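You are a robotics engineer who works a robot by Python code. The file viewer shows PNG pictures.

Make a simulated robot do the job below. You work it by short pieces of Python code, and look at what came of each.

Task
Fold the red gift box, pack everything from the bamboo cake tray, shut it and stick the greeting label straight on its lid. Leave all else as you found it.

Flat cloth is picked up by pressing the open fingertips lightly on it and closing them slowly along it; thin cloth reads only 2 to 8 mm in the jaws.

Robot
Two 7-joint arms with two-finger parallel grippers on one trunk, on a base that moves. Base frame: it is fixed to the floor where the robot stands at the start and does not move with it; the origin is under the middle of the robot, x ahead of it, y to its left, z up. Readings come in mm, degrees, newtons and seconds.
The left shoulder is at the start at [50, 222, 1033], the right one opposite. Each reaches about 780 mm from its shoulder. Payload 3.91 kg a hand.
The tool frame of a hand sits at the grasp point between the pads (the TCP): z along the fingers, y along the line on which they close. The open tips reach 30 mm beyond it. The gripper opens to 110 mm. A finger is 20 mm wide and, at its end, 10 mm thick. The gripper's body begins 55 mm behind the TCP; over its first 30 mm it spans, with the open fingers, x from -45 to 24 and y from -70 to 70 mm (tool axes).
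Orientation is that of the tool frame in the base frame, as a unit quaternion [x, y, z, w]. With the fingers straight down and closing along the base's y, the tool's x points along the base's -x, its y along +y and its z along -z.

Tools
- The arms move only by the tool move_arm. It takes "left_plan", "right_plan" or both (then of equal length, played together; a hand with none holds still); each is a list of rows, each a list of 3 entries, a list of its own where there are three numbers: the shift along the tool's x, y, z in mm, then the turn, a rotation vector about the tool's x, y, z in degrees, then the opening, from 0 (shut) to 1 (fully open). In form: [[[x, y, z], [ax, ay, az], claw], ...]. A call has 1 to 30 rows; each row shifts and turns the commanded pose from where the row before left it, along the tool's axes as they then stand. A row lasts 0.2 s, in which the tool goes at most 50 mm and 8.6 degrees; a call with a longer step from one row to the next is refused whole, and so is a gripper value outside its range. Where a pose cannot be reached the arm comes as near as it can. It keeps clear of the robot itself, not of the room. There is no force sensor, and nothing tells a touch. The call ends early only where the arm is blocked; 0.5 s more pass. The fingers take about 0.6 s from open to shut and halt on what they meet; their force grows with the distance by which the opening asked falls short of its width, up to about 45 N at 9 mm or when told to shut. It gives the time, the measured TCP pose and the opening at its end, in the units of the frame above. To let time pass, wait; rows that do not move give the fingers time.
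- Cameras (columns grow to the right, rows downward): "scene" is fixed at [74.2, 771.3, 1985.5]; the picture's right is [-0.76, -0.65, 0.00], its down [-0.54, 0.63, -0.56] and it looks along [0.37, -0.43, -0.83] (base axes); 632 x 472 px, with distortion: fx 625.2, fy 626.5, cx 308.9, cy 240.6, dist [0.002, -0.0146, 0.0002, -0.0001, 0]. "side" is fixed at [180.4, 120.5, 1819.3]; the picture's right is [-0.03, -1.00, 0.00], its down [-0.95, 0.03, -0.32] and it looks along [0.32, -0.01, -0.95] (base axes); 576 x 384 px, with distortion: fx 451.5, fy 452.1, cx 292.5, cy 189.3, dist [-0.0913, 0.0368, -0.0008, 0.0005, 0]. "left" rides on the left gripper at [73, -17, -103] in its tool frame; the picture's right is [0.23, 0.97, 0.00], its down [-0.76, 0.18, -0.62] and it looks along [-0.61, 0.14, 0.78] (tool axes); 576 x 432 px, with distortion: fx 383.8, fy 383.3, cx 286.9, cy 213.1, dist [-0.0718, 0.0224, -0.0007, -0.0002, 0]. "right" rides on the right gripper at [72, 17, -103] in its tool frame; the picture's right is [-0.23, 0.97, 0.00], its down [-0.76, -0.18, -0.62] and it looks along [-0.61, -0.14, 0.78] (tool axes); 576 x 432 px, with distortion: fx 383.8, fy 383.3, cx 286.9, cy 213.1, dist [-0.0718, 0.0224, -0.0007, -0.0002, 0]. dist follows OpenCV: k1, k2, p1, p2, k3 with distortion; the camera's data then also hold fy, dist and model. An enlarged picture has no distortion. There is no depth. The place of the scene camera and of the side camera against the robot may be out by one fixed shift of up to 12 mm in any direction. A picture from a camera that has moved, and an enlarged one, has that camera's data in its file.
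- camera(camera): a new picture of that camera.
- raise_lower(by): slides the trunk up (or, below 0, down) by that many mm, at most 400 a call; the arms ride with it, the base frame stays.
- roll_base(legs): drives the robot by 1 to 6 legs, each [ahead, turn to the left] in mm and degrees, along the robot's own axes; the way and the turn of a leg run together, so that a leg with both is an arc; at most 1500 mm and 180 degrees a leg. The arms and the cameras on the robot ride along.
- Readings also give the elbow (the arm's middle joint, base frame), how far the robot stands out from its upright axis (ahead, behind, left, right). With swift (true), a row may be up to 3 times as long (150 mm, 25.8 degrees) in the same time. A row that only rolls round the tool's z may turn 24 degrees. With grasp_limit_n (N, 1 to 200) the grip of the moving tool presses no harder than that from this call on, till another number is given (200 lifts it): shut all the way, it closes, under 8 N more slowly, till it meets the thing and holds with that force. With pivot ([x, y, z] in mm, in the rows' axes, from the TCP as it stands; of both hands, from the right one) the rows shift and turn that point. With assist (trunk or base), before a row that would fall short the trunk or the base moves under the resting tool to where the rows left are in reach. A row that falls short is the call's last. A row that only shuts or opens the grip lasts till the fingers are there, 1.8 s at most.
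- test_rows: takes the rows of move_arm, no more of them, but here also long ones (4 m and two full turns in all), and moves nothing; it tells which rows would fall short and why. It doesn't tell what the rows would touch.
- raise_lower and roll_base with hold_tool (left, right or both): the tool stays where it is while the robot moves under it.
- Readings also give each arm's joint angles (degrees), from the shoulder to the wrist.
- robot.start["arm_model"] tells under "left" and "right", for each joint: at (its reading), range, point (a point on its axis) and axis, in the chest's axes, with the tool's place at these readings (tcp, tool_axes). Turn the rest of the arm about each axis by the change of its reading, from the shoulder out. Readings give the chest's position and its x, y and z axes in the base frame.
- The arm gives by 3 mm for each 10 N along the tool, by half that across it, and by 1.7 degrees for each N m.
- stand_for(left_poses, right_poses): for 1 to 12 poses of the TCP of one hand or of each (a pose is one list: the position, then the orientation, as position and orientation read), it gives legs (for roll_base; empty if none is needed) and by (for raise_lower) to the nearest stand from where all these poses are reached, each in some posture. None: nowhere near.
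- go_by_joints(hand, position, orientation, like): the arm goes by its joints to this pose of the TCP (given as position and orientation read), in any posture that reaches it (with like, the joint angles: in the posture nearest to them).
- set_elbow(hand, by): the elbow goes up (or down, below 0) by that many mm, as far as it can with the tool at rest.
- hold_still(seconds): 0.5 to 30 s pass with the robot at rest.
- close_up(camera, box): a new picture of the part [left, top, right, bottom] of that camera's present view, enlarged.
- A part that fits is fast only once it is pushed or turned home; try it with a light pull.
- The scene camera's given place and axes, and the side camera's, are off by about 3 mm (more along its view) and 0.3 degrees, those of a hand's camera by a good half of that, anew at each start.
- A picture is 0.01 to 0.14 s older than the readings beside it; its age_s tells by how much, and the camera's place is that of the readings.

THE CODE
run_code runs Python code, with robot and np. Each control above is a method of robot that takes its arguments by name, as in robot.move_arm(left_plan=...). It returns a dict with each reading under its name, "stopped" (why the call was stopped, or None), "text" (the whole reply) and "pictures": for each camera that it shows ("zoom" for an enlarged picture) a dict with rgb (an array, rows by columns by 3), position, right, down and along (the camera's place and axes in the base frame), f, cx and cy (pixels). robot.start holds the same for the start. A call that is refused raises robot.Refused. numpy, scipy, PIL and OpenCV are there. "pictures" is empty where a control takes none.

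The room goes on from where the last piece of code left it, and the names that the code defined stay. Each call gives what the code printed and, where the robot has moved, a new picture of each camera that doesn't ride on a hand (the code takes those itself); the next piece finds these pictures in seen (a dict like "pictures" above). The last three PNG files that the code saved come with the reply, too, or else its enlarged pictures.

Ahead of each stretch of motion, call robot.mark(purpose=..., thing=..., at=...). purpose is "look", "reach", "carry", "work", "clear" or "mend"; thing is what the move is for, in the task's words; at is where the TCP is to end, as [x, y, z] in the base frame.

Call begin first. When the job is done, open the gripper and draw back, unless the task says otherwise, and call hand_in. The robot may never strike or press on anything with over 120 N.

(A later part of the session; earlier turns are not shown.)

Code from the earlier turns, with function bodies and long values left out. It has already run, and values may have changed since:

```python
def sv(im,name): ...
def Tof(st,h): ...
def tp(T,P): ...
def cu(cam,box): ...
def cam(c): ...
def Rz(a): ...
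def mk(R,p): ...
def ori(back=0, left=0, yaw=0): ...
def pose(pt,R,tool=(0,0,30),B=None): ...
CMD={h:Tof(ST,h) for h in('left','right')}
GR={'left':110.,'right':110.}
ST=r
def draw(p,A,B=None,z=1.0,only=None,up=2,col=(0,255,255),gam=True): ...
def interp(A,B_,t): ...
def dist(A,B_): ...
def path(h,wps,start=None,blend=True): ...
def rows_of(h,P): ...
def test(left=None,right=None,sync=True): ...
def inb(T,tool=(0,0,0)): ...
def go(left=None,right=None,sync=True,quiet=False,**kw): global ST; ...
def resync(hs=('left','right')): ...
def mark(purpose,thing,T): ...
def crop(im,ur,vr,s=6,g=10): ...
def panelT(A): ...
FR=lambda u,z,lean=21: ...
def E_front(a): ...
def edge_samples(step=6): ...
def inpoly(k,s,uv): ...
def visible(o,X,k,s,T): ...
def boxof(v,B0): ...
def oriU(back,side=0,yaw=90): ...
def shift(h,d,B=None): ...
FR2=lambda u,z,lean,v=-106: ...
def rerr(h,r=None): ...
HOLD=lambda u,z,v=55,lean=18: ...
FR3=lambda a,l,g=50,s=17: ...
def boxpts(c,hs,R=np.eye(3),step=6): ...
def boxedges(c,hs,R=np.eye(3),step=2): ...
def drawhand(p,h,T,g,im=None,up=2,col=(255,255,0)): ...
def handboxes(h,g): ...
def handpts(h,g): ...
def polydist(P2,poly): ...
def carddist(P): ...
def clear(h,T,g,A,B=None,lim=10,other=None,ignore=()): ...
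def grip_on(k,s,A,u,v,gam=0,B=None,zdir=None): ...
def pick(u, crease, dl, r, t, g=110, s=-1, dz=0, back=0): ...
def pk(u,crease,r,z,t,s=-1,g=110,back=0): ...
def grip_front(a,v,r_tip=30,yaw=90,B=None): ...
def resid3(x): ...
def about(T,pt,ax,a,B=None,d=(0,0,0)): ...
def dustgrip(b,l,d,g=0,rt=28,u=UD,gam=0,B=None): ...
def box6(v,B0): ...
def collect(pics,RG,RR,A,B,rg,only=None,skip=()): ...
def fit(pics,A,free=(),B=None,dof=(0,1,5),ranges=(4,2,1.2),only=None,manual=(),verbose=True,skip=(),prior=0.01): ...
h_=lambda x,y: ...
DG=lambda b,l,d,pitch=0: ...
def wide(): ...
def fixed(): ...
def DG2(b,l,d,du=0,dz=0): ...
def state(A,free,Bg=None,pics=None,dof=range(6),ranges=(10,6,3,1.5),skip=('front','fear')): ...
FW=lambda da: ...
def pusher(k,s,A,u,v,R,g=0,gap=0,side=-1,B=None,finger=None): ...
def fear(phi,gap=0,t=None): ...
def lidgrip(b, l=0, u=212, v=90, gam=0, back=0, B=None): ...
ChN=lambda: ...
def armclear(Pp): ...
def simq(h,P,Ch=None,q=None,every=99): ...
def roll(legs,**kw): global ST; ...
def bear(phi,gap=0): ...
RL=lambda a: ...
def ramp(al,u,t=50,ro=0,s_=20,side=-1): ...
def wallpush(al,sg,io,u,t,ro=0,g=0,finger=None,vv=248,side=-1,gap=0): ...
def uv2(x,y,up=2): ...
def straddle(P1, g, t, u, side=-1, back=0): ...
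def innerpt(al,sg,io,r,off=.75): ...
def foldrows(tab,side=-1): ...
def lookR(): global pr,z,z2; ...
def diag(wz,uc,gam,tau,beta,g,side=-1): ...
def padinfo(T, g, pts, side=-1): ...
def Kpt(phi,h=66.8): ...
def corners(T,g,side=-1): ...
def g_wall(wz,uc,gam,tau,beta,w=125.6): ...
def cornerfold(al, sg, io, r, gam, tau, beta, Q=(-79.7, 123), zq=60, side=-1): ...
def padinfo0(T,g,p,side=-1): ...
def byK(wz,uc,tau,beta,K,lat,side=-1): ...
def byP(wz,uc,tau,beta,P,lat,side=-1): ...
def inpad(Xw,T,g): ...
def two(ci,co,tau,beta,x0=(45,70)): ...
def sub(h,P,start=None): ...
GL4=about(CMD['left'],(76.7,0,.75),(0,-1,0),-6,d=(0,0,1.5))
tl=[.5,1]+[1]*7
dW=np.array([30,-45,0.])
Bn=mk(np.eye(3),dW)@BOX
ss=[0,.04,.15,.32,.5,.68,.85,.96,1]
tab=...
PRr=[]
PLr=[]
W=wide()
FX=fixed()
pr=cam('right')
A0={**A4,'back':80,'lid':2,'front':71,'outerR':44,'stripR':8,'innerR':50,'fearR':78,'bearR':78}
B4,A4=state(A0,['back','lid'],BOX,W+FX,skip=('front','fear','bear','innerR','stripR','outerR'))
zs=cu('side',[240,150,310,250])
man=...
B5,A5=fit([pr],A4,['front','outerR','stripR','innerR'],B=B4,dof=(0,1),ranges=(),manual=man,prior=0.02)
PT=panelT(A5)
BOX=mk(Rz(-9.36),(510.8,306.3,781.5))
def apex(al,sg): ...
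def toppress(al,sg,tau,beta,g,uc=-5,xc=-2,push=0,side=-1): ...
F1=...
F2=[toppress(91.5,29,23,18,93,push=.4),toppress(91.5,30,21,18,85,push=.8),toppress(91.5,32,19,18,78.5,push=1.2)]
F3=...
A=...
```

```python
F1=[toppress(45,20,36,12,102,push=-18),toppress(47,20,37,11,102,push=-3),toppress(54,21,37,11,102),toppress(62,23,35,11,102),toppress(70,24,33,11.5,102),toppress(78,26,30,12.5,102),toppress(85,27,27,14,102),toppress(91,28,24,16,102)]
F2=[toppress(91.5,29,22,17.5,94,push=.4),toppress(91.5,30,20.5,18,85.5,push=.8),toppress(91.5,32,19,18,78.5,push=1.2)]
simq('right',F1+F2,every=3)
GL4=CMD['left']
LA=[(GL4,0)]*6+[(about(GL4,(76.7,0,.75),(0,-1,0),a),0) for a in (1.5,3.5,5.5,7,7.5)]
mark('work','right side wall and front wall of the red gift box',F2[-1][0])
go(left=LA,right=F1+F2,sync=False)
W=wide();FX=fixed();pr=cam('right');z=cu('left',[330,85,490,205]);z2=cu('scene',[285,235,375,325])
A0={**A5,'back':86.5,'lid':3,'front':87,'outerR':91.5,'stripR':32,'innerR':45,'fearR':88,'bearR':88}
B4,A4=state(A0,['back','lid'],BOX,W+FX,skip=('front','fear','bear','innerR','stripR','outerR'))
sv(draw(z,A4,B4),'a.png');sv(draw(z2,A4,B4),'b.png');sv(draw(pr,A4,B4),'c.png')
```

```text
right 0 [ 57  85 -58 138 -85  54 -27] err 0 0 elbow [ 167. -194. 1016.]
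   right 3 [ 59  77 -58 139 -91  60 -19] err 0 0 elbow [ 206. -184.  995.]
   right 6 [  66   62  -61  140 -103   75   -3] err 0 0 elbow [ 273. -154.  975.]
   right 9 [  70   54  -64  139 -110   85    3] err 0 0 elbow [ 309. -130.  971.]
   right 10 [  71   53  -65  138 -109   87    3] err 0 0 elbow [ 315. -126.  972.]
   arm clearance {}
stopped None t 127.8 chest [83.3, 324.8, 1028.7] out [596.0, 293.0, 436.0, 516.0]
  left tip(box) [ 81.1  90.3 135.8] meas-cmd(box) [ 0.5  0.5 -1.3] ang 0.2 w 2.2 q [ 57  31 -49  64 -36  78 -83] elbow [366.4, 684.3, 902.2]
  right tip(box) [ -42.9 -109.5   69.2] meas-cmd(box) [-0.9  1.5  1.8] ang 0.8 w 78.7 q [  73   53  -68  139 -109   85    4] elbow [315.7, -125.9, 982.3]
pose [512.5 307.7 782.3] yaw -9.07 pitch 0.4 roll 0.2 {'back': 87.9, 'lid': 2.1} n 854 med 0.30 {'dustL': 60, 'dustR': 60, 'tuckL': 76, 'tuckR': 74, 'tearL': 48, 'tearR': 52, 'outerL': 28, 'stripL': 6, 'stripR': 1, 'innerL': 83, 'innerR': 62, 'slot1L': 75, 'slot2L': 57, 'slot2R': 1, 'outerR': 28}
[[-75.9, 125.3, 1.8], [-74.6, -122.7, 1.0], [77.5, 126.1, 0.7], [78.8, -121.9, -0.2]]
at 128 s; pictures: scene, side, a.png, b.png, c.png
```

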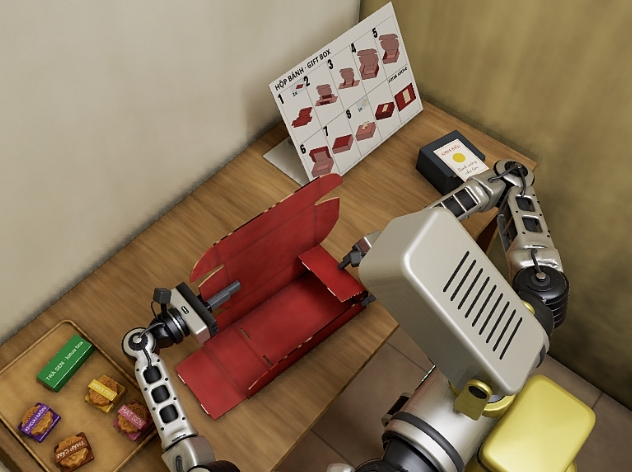

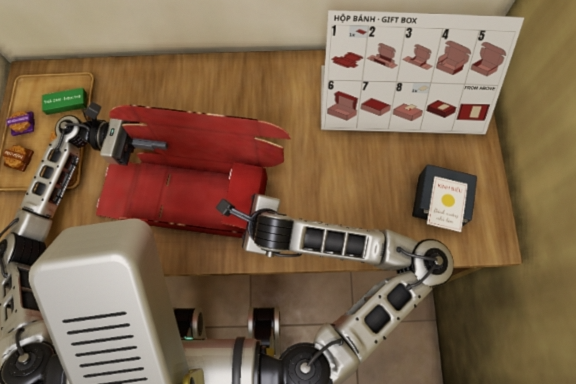

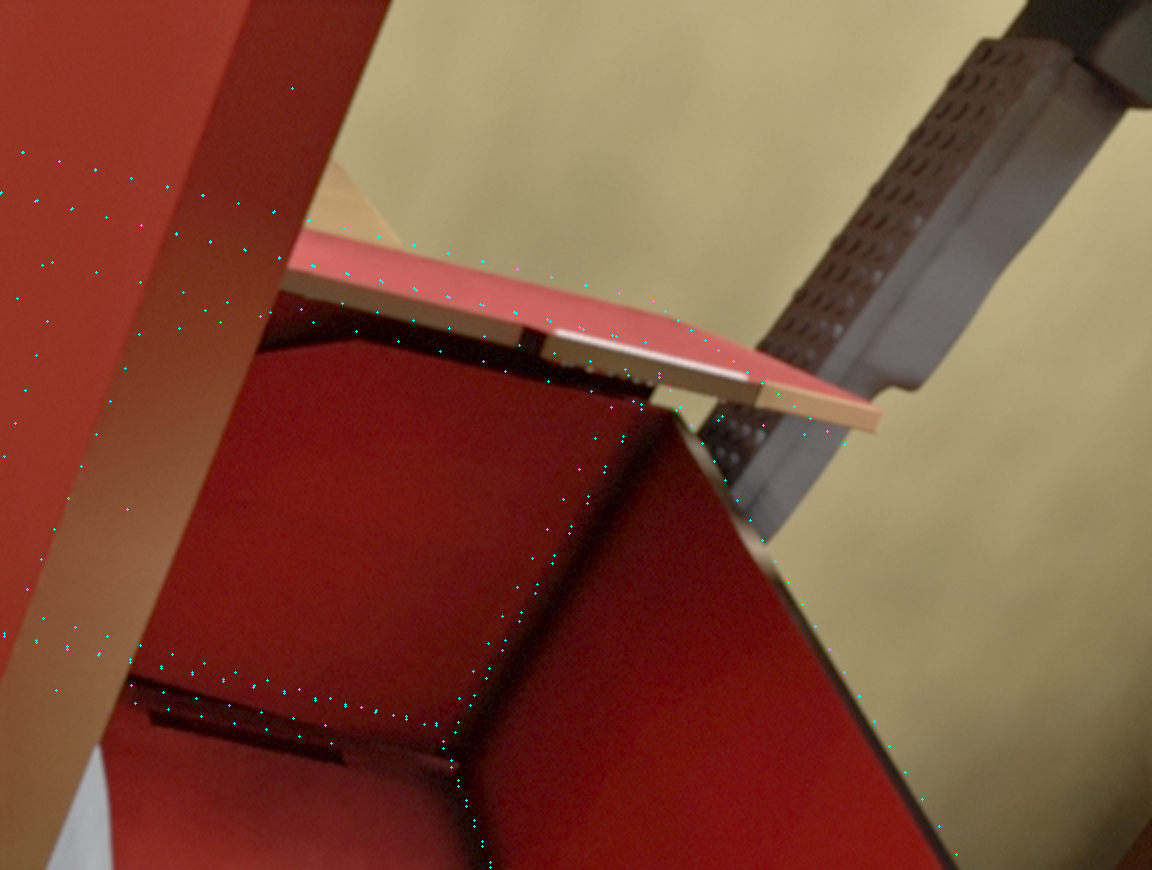

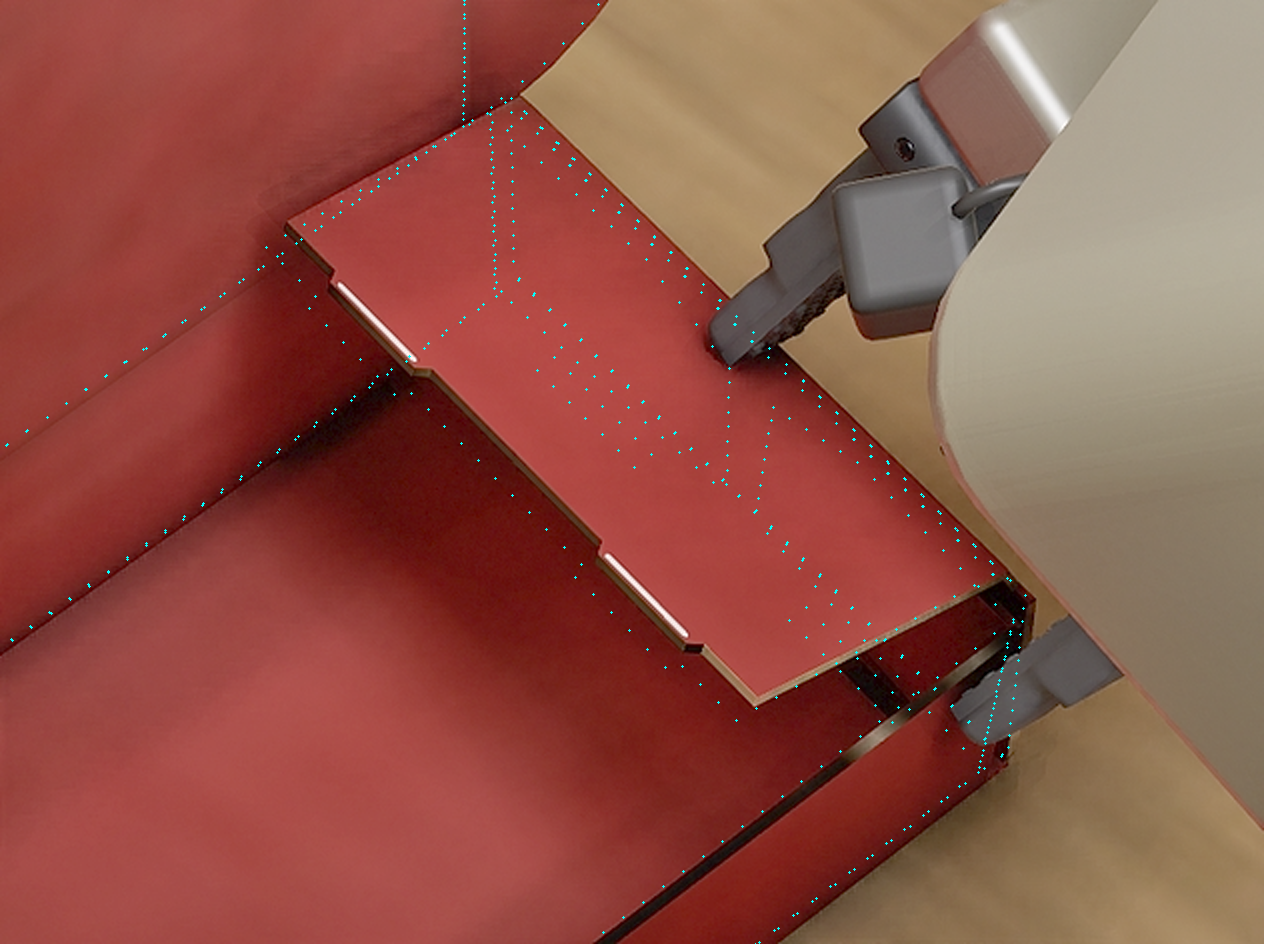

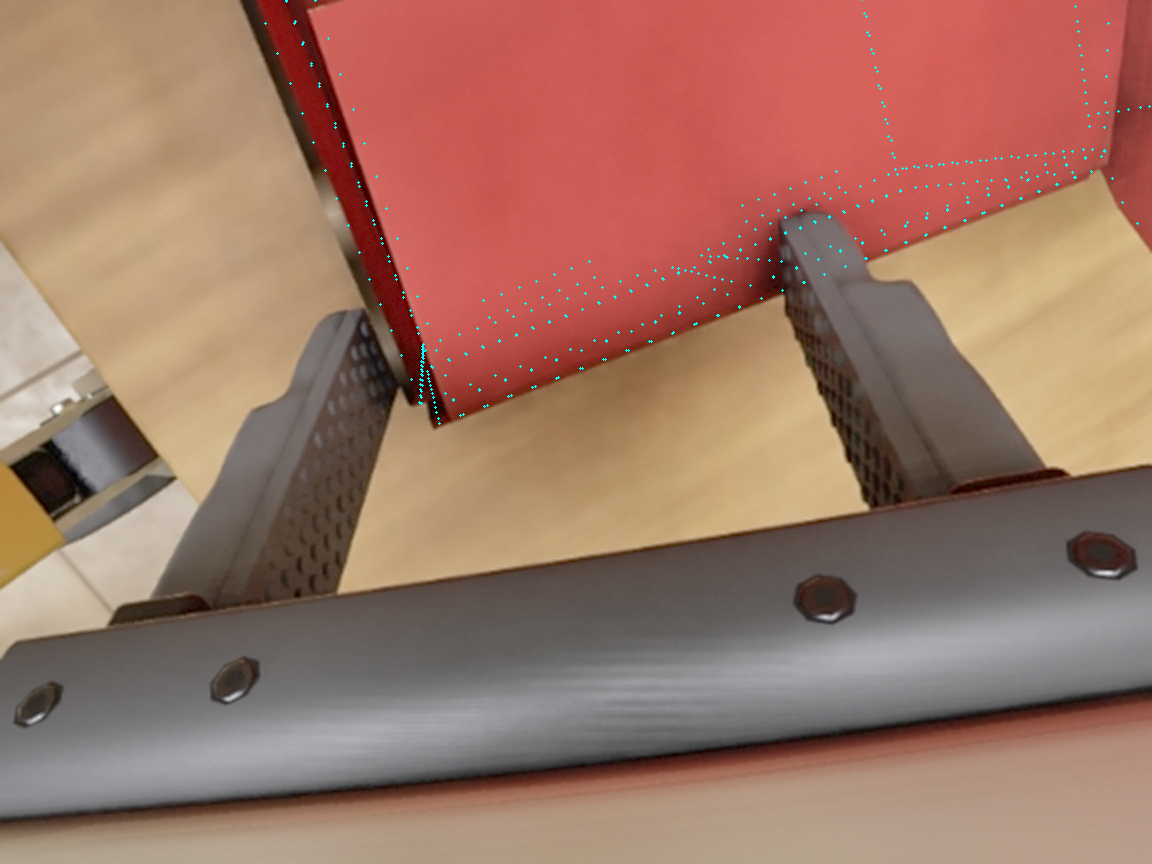

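```python
BOX=mk(Rz(-9.07),(512.3,307.6,781.5))
g=GR['right']
F3=[toppress(91.5,46,15,18,g,push=2.2,xc=-1.5),toppress(91.5,60,9,18,g,push=3,xc=-.5),toppress(91,73,4,18,g,push=3.5,xc=.5),toppress(90.5,83,0,18,g,push=4,xc=1.5)]
mark('work','right side wall of the red gift box',F3[-1][0])
go(right=F3,sync=False)
W=wide();FX=fixed();pr=cam('right');z=cu('left',[330,85,490,205]);z2=cu('scene',[285,235,375,325])
A0={**A4,'outerR':90.5,'stripR':83,'innerR':45}
B4,A4=state(A0,['back','lid'],BOX,W+FX,skip=('front','fear','bear','innerR','stripR','outerR'))
sv(draw(z,A4,B4),'a.png');sv(draw(z2,A4,B4),'b.png');sv(draw(pr,A4,B4),'c.png')
```

```text
stopped None t 129.1 chest [83.8, 325.2, 1032.5] out [595.0, 293.0, 436.0, 457.0]
  left tip(box) [ 79.1  88.8 137.3] meas-cmd(box) [-0.7  0.9  0.3] ang 0.4 w 2.2 q [ 57  31 -49  63 -36  78 -84] elbow [368.8, 684.8, 902.2]
  right tip(box) [ -43.3 -113.1   63.9] meas-cmd(box) [-1.9  2.   7.6] ang 2.0 w 78.8 q [  81   39  -77  133 -110  103    7] elbow [373.6, -72.0, 1001.3]
pose [513.2 307.4 782.3] yaw -8.93 pitch 0.3 roll 0.2 {'back': 88.7, 'lid': 1.3} n 752 med 0.28 {'dustL': 58, 'dustR': 60, 'tuckL': 76, 'tuckR': 74, 'tearL': 48, 'tearR': 52, 'outerL': 30, 'stripL': 6, 'innerL': 84, 'slot1L': 75, 'slot2L': 57, 'stripR': 2}
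[[-76.1, 123.8, 1.7], [-75.5, -124.2, 0.7], [77.3, 124.1, 1.0], [77.9, -123.9, -0.0]]
at 129 s; pictures: scene, side, a.png, b.png, c.png
```

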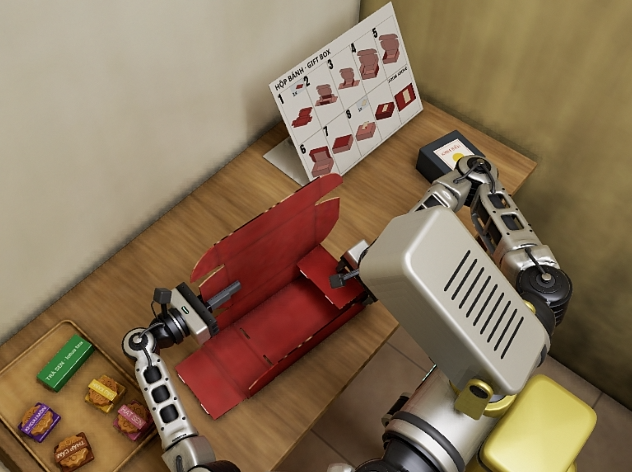

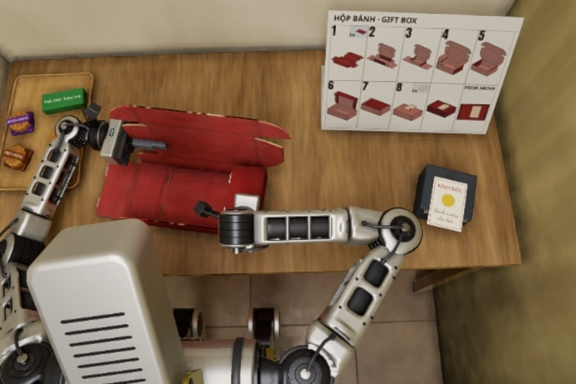

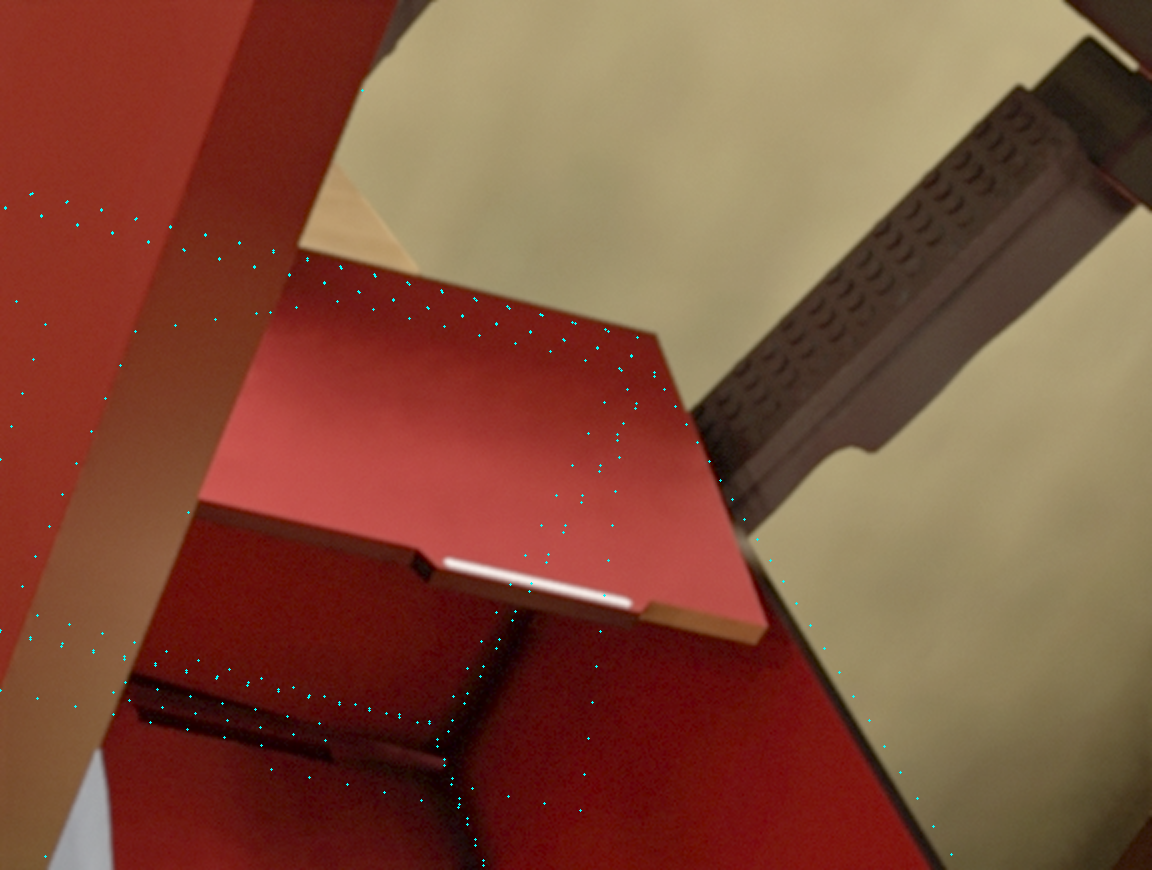

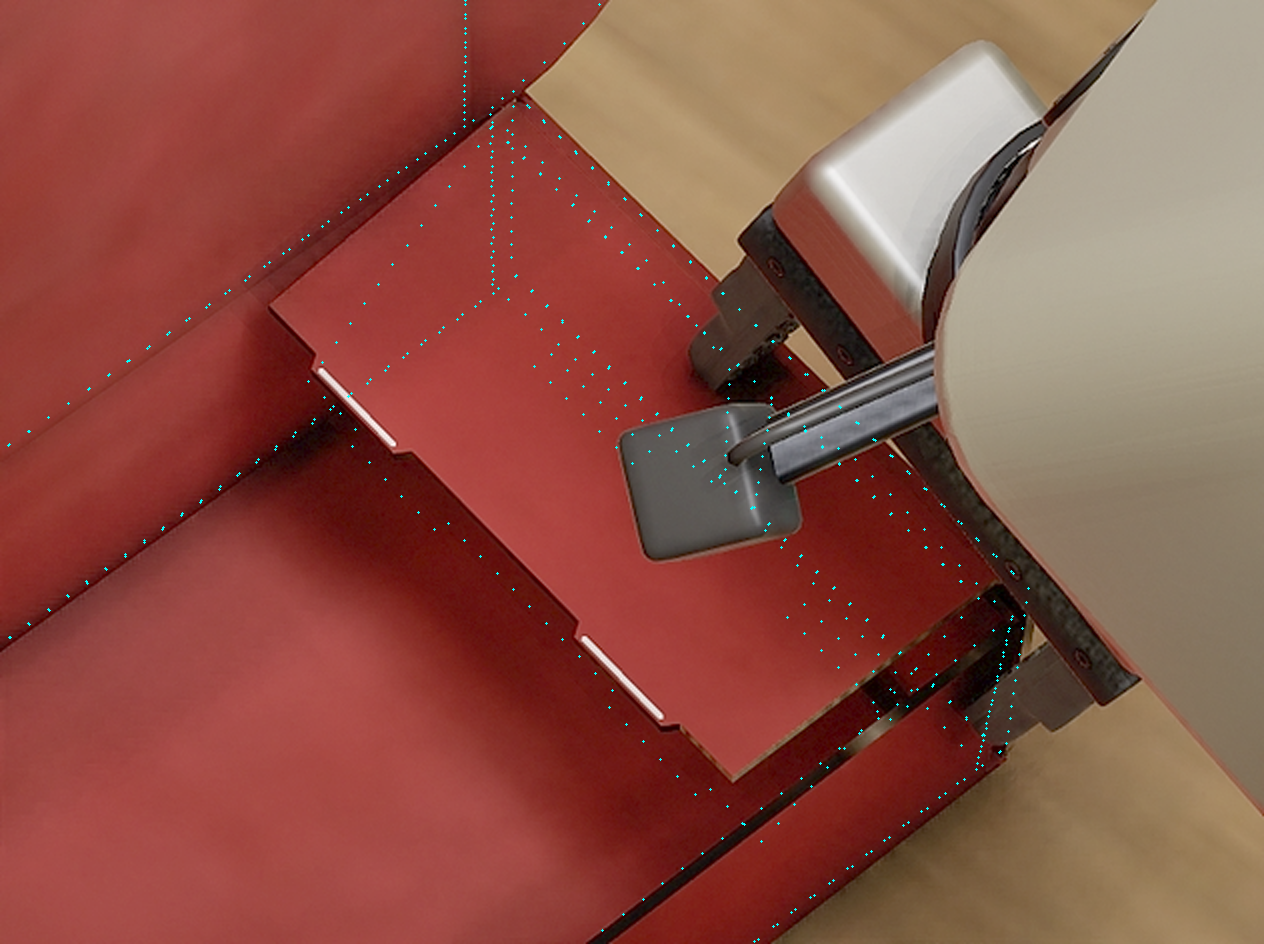

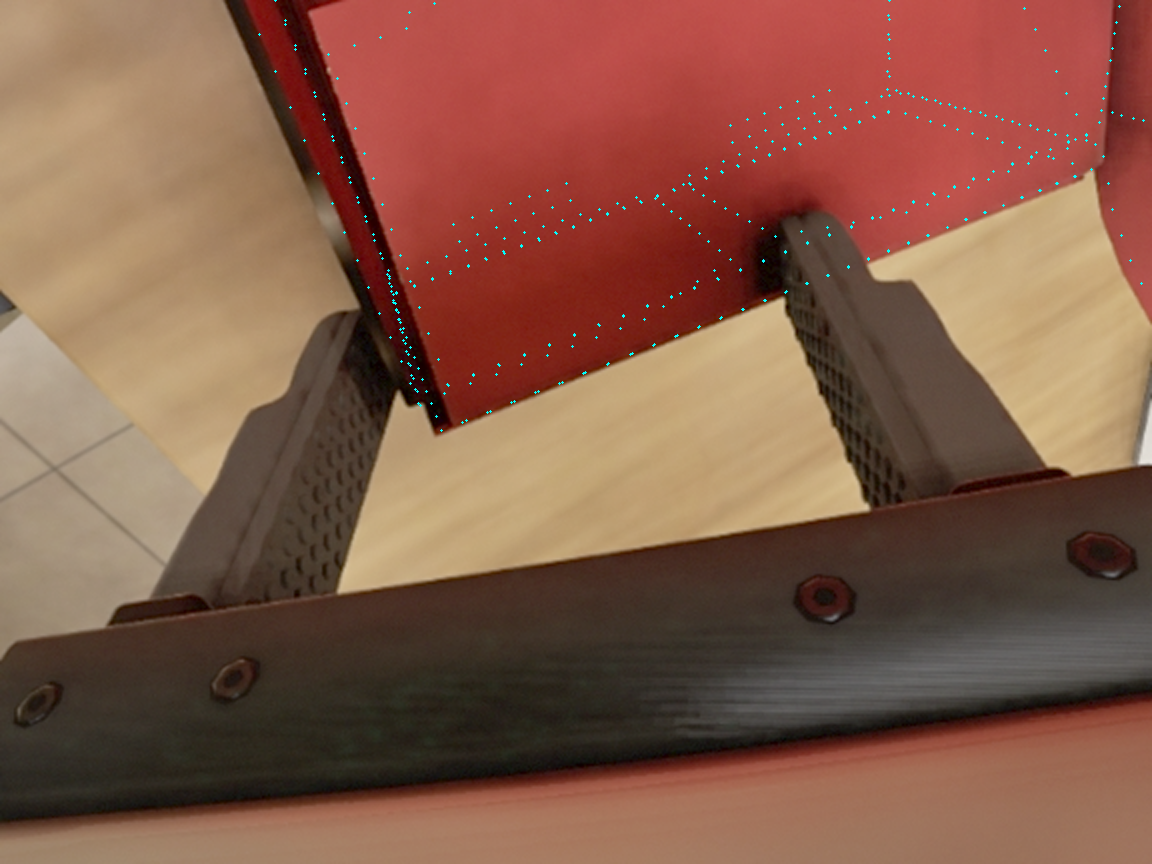

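```python
print(rerr('right'))
P=[(shift('right',(0,.7,-3)),g),(shift('right',(0,1.2,-6)),g)]
mark('work','right side wall of the red gift box',P[-1][0])
go(right=P,sync=False)
W=wide();FX=fixed();pr=cam('right');z=cu('left',[330,85,490,205]);z2=cu('scene',[285,235,375,325])
print(tp(np.linalg.inv(BOX)@Tof(ST,'right'),[(10,g/2,30),(-10,g/2,30),(10,-g/2,30),(-10,-g/2,30)]))
A0={**A4,'outerR':90,'stripR':75,'innerR':45}
B4,A4=state(A0,['back','lid'],BOX,W+FX,skip=('front','fear','bear','innerR','stripR','outerR'))
sv(draw(z,A4,B4),'a.png');sv(draw(z2,A4,B4),'b.png');sv(draw(pr,A4,B4),'c.png')
```

```text
[ 0.1 -1.9  0.5]
stopped None t 129.9 chest [83.1, 324.3, 1032.5] out [595.0, 293.0, 436.0, 456.0]
  left tip(box) [ 79.2  88.5 137.7] meas-cmd(box) [-0.5  0.7  0.7] ang 0.4 w 2.2 q [ 57  31 -49  63 -36  78 -83] elbow [366.7, 689.5, 903.5]
  right tip(box) [ -43.9 -112.4   57. ] meas-cmd(box) [-2.3  1.6  6.8] ang 1.6 w 78.8 q [  84   39  -81  132 -110  100    8] elbow [371.1, -70.6, 1008.8]
[[  -7.  -102.1   70.2]
 [  -6.8 -122.1   70.2]
 [ -80.9 -102.6   43.9]
 [ -80.8 -122.6   43.9]]
pose [513.3 307.3 782.4] yaw -8.94 pitch 0.1 roll 0.3 {'back': 88.5, 'lid': 1.2} n 757 med 0.29 {'dustL': 58, 'dustR': 63, 'tuckL': 77, 'tuckR': 74, 'tearL': 46, 'tearR': 53, 'outerL': 30, 'stripL': 7, 'innerL': 85, 'innerR': 6, 'slot1L': 75, 'slot2L': 57}
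[[-76.0, 123.7, 1.8], [-75.4, -124.3, 0.3], [77.4, 124.1, 1.5], [78.0, -123.9, 0.0]]
at 130 s; pictures: scene, side, a.png, b.png, c.png
```

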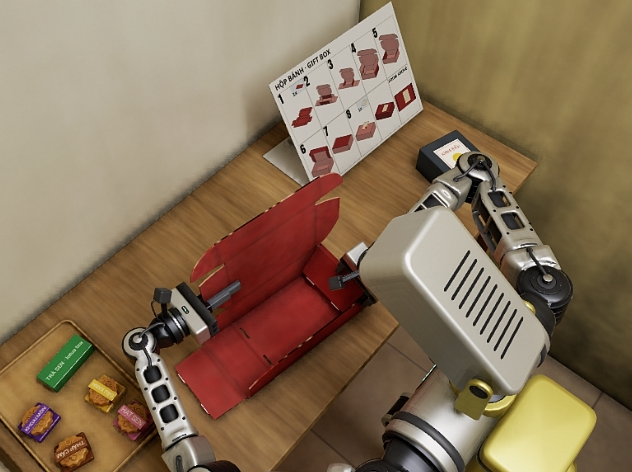

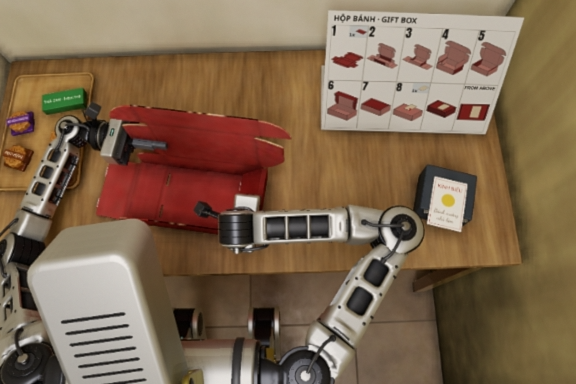

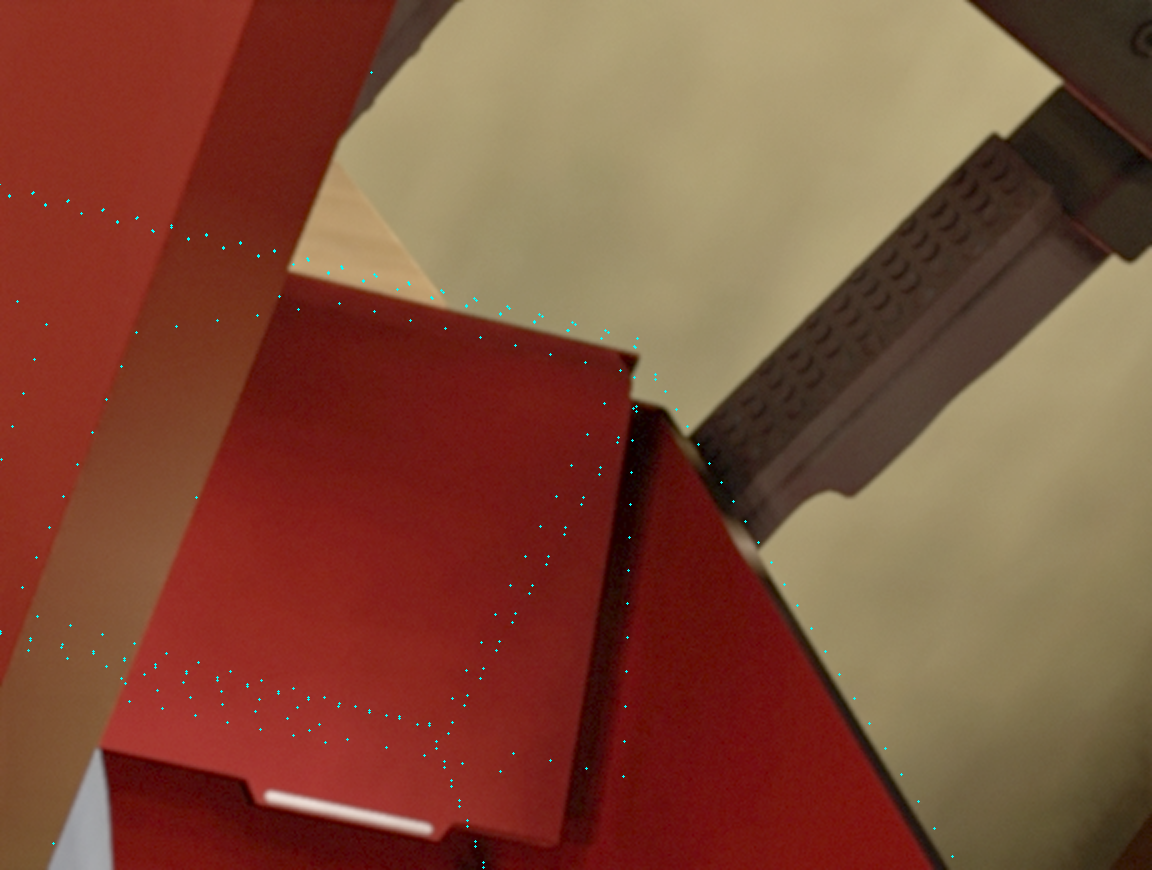

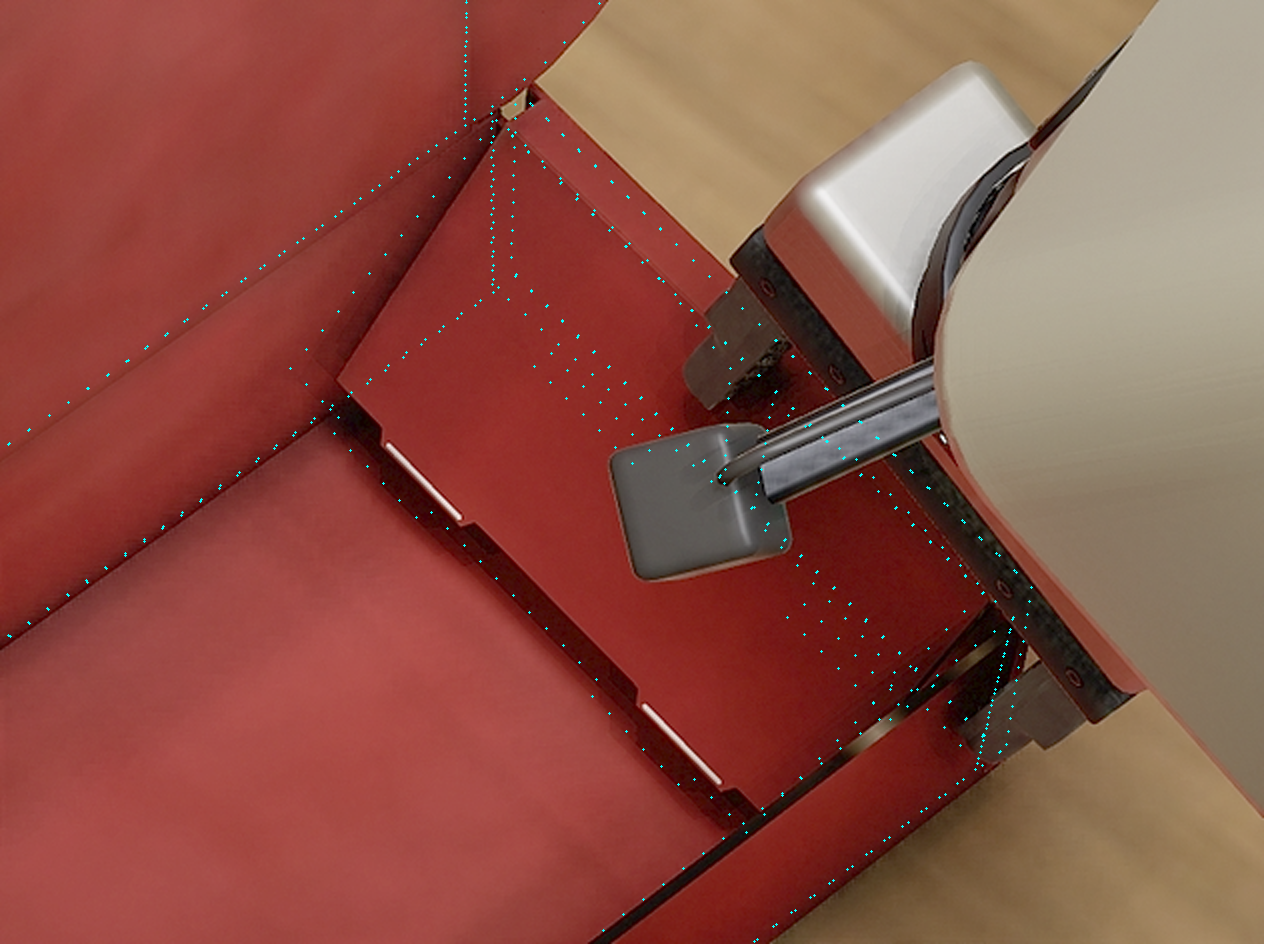

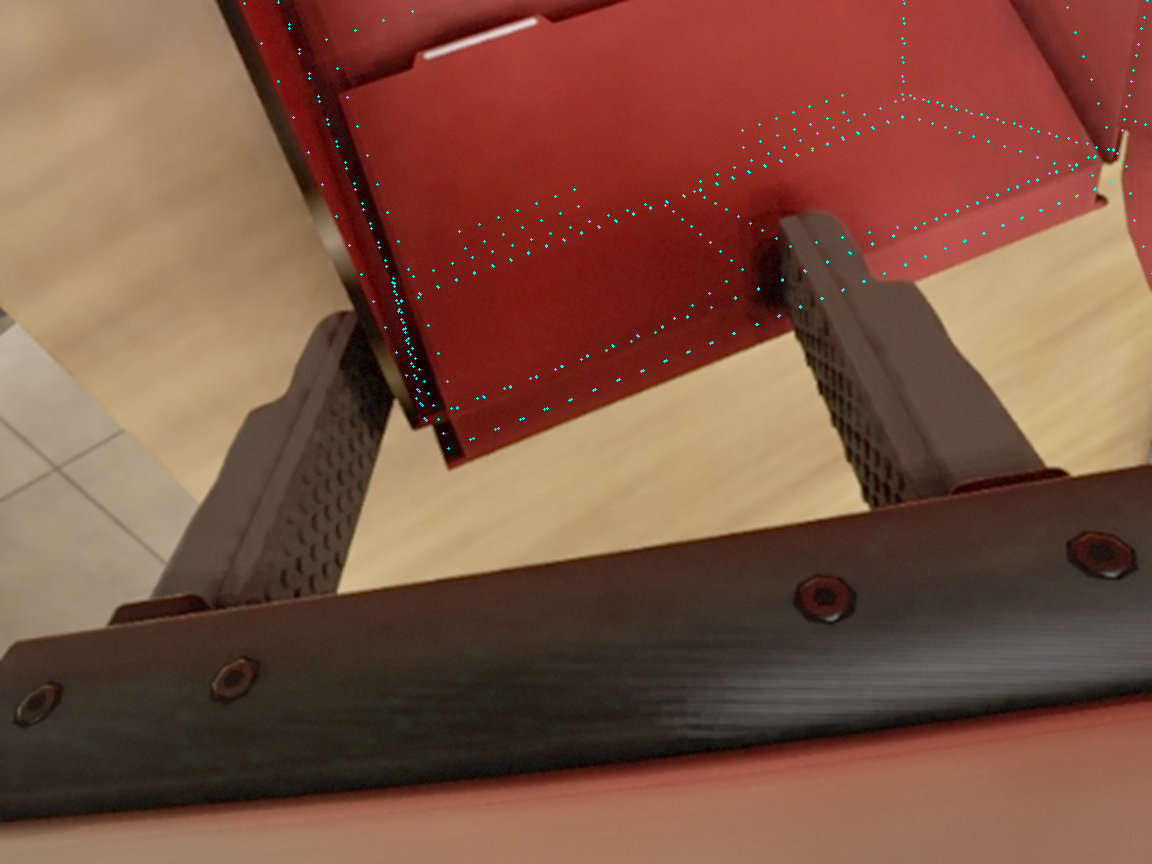

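```python
BOX=mk(Rz(-8.94),(513.2,307.3,781.5))
man=[(pr,'inner',-1,(-71,270.7),uv2(339,94)),(pr,'inner',-1,(-73.8,203.5),uv2(447,418)),(pr,'outer',-1,(-78.2,193.6),uv2(449,465)),(pr,'outer',-1,(78.2,193.6),uv2(1107,201)),(pr,'fear',-1,(-143.5,117.6),uv2(419,425)),
 (z2,'inner',-1,(71,270.7),uv2(339,382)),(z2,'inner',-1,(73.8,203.5),uv2(508,122)),(z2,'outer',-1,(78.2,193.6),uv2(535,85))]
B5,A5=fit([pr,z2],{**A4,'stripR':90},['front','outerR','stripR','innerR'],B=BOX,dof=(0,1),ranges=(),manual=man,prior=0.02)
PT=panelT(A5);print('H2',tp(PT['inner',-1],(0,-203.5,.75)),'H1',tp(PT['strip',-1],(0,-193.6,.75)))
AS={**A5,'back':84,'lid':-1,'fearR':86,'bearR':86}
L0=CMD['left'];RL_=ori(0,45)
def ltip(u,w,zz_,lean=45): return pose((u,-w,zz_),ori(0,lean))
Tw=shift('left',(4,92,0))
wp=[(shift('left',(4,14,0)),30,14),(Tw,30,45,25),(pose((20,178,140),(np.linalg.inv(BOX)@interp(Tw,ltip(25,55,42),.22))[:3,:3]),12,45,40),(pose((15,20,105),(np.linalg.inv(BOX)@interp(Tw,ltip(25,55,42),.72))[:3,:3]),0,45,40),(ltip(25,58,44),0,35)]
PLa=path('left',wp)
print(len(PLa));simq('left',PLa,every=3)
for T,g_ in PLa: print(inb(T,(0,0,30)).round(),round(g_),clear('left',T,g_,AS,lim=14,other=('right',Tof(ST,'right'),g)))
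print(test(left=PLa,sync=False))
```

```text
pose [511.7 306.1 781.5] yaw -8.94 pitch 0.0 roll 0.0 {'front': 87.1, 'outerR': 88.1, 'stripR': 92.1, 'innerR': 42.1} n 0 med 0.00 {}
  manual res [-0.   0.1  0.9 -0.4 -0.3 -0.1 -0.7 -0.4  0.   0.  -0.1 -0.5  0.8  0.5 -0.2  0.1]
H2 [   0.  -116.7   70. ] H1 [   0.  -126.6   70. ]
16
   left 0 [ 58  32 -49  60 -35  81 -84] err 0 0 elbow [367. 685. 905.]
   left 3 [ 60  38 -47  55 -35  94 -92] err 0 0 elbow [357. 712. 921.]
   left 6 [  58   41  -46   71  -42   91 -104] err 0 0 elbow [343. 729. 921.]
   left 9 [  60   36  -49   80  -55   85 -114] err 0 0 elbow [362. 705. 920.]
   left 12 [  63   29  -55   87  -70   78 -122] err 0 0 elbow [382. 672. 921.]
   left 15 [  64   21  -63   89  -87   70 -131] err 0 0 elbow [396. 633. 915.]
   arm clearance {'tray': 33}
[ 83. 101. 137.] 27 {'tip-1>lidL': 2.3, 'tip-1>dustL': 2.4, 'fin-1>dustL': 2.8}
[ 83. 140. 137.] 30 {'tip-1>dustL': 4.5, 'fin-1>dustL': 5.1}
[ 78. 172. 138.] 30 {'tip-1>dustL': 2.1}
[ 59. 179. 138.] 23 {'tip-1>dustL': 12.1}
[ 39. 177. 139.] 17 {}
[ 25. 166. 137.] 12 {}
[ 19. 148. 133.] 10 {}
[ 17. 124. 128.] 8 {}
[ 16. 100. 123.] 6 {'rail>dustL': 3.4, 'house>dustL': 8.2}
[ 16.  76. 117.] 4 {'rail>dustL': 7.3, 'house>dustL': 6.8, 'motor>dustL': 13.0}
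[ 15.  52. 112.] 2 {'rail>dustL': 13.7, 'house>dustL': 11.4, 'motor>dustL': 10.3}
[ 16.  29. 104.] 1 {'motor>dustL': 11.5}
[17.  6. 92.] 0 {'wrist>dustL': 10.1, 'wrist>tearL': 9.5}
[ 19. -15.  77.] 0 {'wrist>dustL': 11.2}
[ 22. -37.  60.] 0 {}
[ 25. -58.  44.] 0 {}
16 rows: every row is in reach
at 130 s; pictures: scene, side
```

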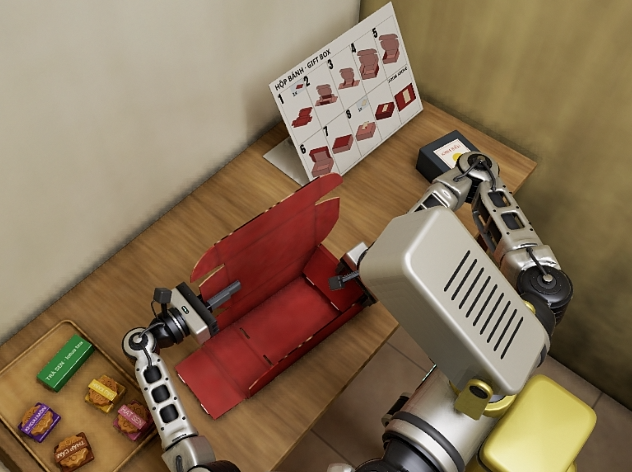

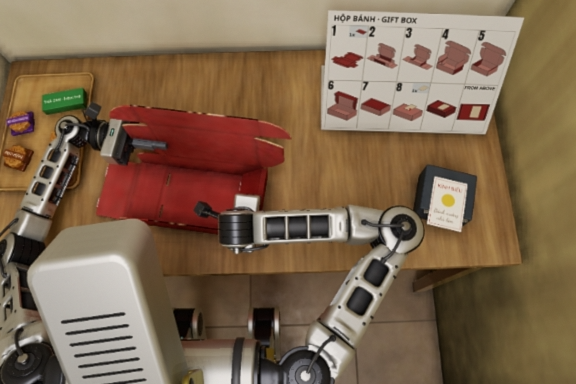

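```python
BOX=mk(Rz(-8.94),(512.6,306.8,781.5))
AS={**A5,'back':87,'lid':0,'fearR':86,'bearR':86}
RP=ori(4,45)
def lpush(al,sg,io,r,gap=0,u=28): return pusher('inner',-1,{'outerR':al,'stripR':sg,'innerR':io},u,203.5+r,RP,gap=gap)
Tpre=lpush(88,92,42,53,gap=12)
Tw=shift('left',(4,96,0));Rof=lambda s:(np.linalg.inv(BOX)@interp(Tw,Tpre,s))[:3,:3]
wp=[(shift('left',(4,14,0)),30,14),(Tw,30,45,12),(pose((2,182,140),Rof(.25)),12,45,45),(pose((0,25,105),Rof(.75)),0,45,40),(Tpre,0,35)]
PLa=path('left',wp)
PLb=[(lpush(*a),0) for a in [(88,92,46,54),(88.5,93,55,55),(89,92,65,56),(89.5,89,75,57.5),(90,84,86,58.5),(90,82,95,59),(90,84,97.5,59)]]
print(len(PLa));simq('left',PLa+PLb,every=6)
for T,g_ in PLa+PLb: print(inb(T,(0,0,30)).round(),round(g_),clear('left',T,g_,AS,lim=12,other=('right',Tof(ST,'right'),g),ignore=[('tip','innerR')]))
R0=CMD['right'];RS=lambda dv,dz:(mk(R0[:3,:3],R0[:3,3]+BOX[:3,:3]@[0,dv,dz]),g)
PRb=[RS(0,0),RS(.5,1),RS(1.2,3),RS(1.8,4.5),RS(2.3,5.5),RS(2.3,5.5),RS(2.3,5)]
print(test(left=PLa+PLb,right=[RS(0,0)]*len(PLa)+PRb,sync=False))
```

```text
16
   left 0 [ 58  32 -49  60 -35  81 -84] err 0 0 elbow [367. 685. 905.]
   left 6 [  56   46  -45   76  -42   90 -104] err 0 0 elbow [327. 746. 921.]
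   left 12 [  61   33  -54   95  -72   75 -119] err 0 0 elbow [370. 692. 919.]
   left 18 [  62   18  -66   90  -95   64 -126] err 0 0 elbow [395. 617. 902.]
   left 22 [  61   15  -67   88  -97   62 -125] err 0 0 elbow [397. 601. 899.]
   arm clearance {'tray': 33}
[ 83. 101. 137.] 28 {}
[ 84. 143. 137.] 30 {}
[ 80. 181. 137.] 30 {}
[ 57. 183. 138.] 24 {}
[ 32. 182. 139.] 19 {}
[ 14. 174. 138.] 13 {}
[  4. 159. 135.] 10 {}
[  0. 137. 130.] 9 {}
[ -0. 113. 124.] 7 {}
[ -0.  89. 119.] 5 {}
[ -0.  65. 114.] 3 {}
[  1.  40. 107.] 1 {}
[ 4. 15. 96.] 0 {}
[ 11. -13.  81.] 0 {}
[ 19. -40.  63.] 0 {}
[ 28. -68.  45.] 0 {}
[ 28. -78.  32.] 0 {}
[ 28. -83.  26.] 0 {}
[ 28. -89.  21.] 0 {'tip+1>baseR': 11.5, 'fin+1>innerR': 8.4, 'fin-1>innerR': 8.9}
[ 28. -93.  17.] 0 {'tip+1>table': 9.2, 'tip+1>baseR': 7.7, 'fin+1>innerR': 2.5, 'fin-1>innerR': 2.9, 'rail>otherhand': 11.1}
[ 28. -98.  15.] 0 {'tip+1>table': 7.0, 'tip+1>baseR': 5.5, 'fin+1>innerR': 0.0, 'fin-1>innerR': 0.0, 'rail>otherhand': 6.5}
[  28. -104.   13.] 0 {'tip+1>table': 5.3, 'tip+1>baseR': 3.8, 'tip-1>baseR': 10.9, 'tip-1>bearR': 8.9, 'fin+1>innerR': 0.0, 'fin-1>innerR': 0.0, 'rail>otherhand': 0.3}
[  28. -108.   12.] 0 {'tip+1>table': 4.3, 'tip-1>table': 11.4, 'tip+1>baseR': 2.8, 'tip-1>baseR': 9.9, 'tip+1>bearR': 11.8, 'tip-1>bearR': 4.8, 'tip-1>outerR': 8.3, 'fin+1>innerR': 0.0, 'fin-1>innerR': 0.0, 'fin-1>otherhand': 12.0, 'rail>otherhand': -3.7, 'house>otherhand': 9.2}
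23 rows: every row is in reach
at 130 s; pictures: scene, side
```

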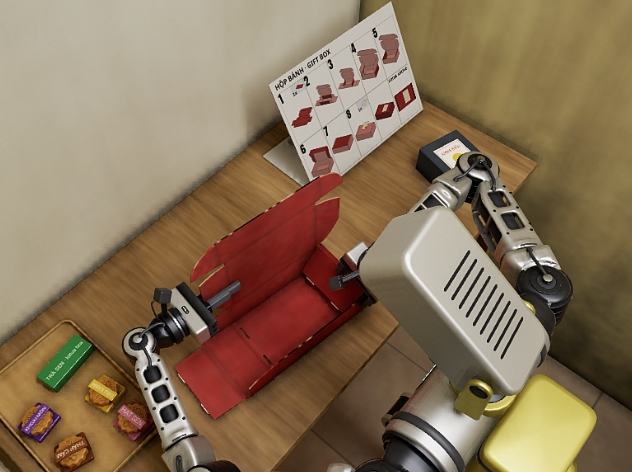

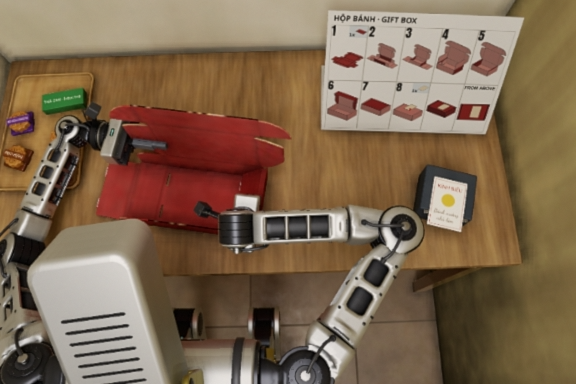

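```python
for RPc,uu in ((ori(3,48),32),(ori(0,48),30),(ori(2,50),32)):
    RP=RPc;T=lpush(90,84,97.5,58,u=uu)
    print(uu,inb(T,(0,0,30)).round(1),clear('left',T,0,{**AS,'back':88,'outerR':90,'stripR':84,'innerR':97.5},lim=14,other=('right',Tof(ST,'right'),g),ignore=[('tip','R')]))
```

```text
32 [  32.  -108.7   12.9] {'tip+1>table': 5.1, 'tip-1>table': 12.6, 'motor>lidL': 8.7, 'wrist>lidL': 9.1, 'motor>backR': 8.1, 'motor>lidR': 7.3, 'rail>otherhand': 3.5}
30 [  30.  -109.    12.9] {'tip+1>table': 5.5, 'tip-1>table': 12.9, 'motor>backL': 13.1, 'motor>lidL': 4.0, 'flange>lidL': 11.8, 'wrist>lidL': 0.0, 'motor>backR': 4.2, 'motor>lidR': 3.5, 'flange>lidR': 11.8, 'rail>otherhand': 5.5}
32 [  32.  -109.    12.9] {'tip+1>table': 5.0, 'tip-1>table': 12.7, 'motor>backL': 10.0, 'motor>lidL': 6.2, 'wrist>lidL': 5.2, 'motor>backR': 5.2, 'motor>lidR': 5.2, 'rail>otherhand': 7.1}
at 130 s; pictures: none, as the robot has not moved
```

```python
RP=ori(3,48)
lp=lambda *a,**k:lpush(*a,u=31,**k)
Tpre=lp(88,92,42,53,gap=12)
wp=[(shift('left',(4,14,0)),30,14),(Tw,30,45,12),(pose((2,182,140),Rof(.25)),12,45,45),(pose((0,25,105),Rof(.75)),0,45,40),(Tpre,0,35)]
PLa=path('left',wp)
PLb=[(lp(*a),0) for a in [(88,92,46,54),(88.5,93,55,55),(89,92,65,56),(89.5,89,75,57),(90,84,86,58),(90,82,95,58),(90,84,97.5,58)]]
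for T,g_ in PLa[3:]: 
    c=clear('left',T,g_,AS,lim=9,other=('right',Tof(ST,'right'),g))
    if c: print(c)
mark('reach','right inner wall of the red gift box',PLa[-1][0])
go(left=PLa,sync=False)
z2=cu('scene',[285,235,375,325]);pl=cam('left');pr=cam('right');W=wide();FX=fixed()
B4,A4=state({**AS,'back':84},['back','lid'],BOX,W+FX,skip=('front','fear','bear','innerR','stripR','outerR'))
sv(draw(pl,A4,B4),'a.png');sv(draw(z2,A4,B4),'b.png');sv(draw(pr,A4,B4),'c.png')
```

```text
stopped None t 134.4 chest [83.3, 325.4, 1031.4] out [511.0, 293.0, 380.0, 457.0]
  left tip(box) [ 31.2 -67.7  46.5] meas-cmd(box) [0.2 0.2 1.4] ang 0.4 w 0.2 q [  62   20  -62   90  -90   66 -130] elbow [394.9, 630.6, 907.3]
  right tip(box) [ -44.5 -111.4   56.8] meas-cmd(box) [-2.2  1.7  6.6] ang 1.7 w 78.9 q [  84   39  -81  132 -109  100    8] elbow [370.5, -73.7, 1007.2]
pose [513.2 307.3 781.8] yaw -8.98 pitch 0.0 roll 0.1 {'back': 87.8, 'lid': 1.9} n 711 med 0.28 {'dustR': 62, 'dustL': 77, 'tuckL': 76, 'tuckR': 74, 'tearL': 44, 'tearR': 51, 'outerL': 29, 'stripL': 3, 'stripR': 4, 'innerR': 59, 'innerL': 44, 'slot2L': 57, 'slot1L': 15}
[[-76.1, 124.6, 0.7], [-76.3, -123.4, 0.0], [77.3, 124.5, 0.6], [77.1, -123.5, -0.0]]
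at 134 s; pictures: scene, side, a.png, b.png, c.png
```

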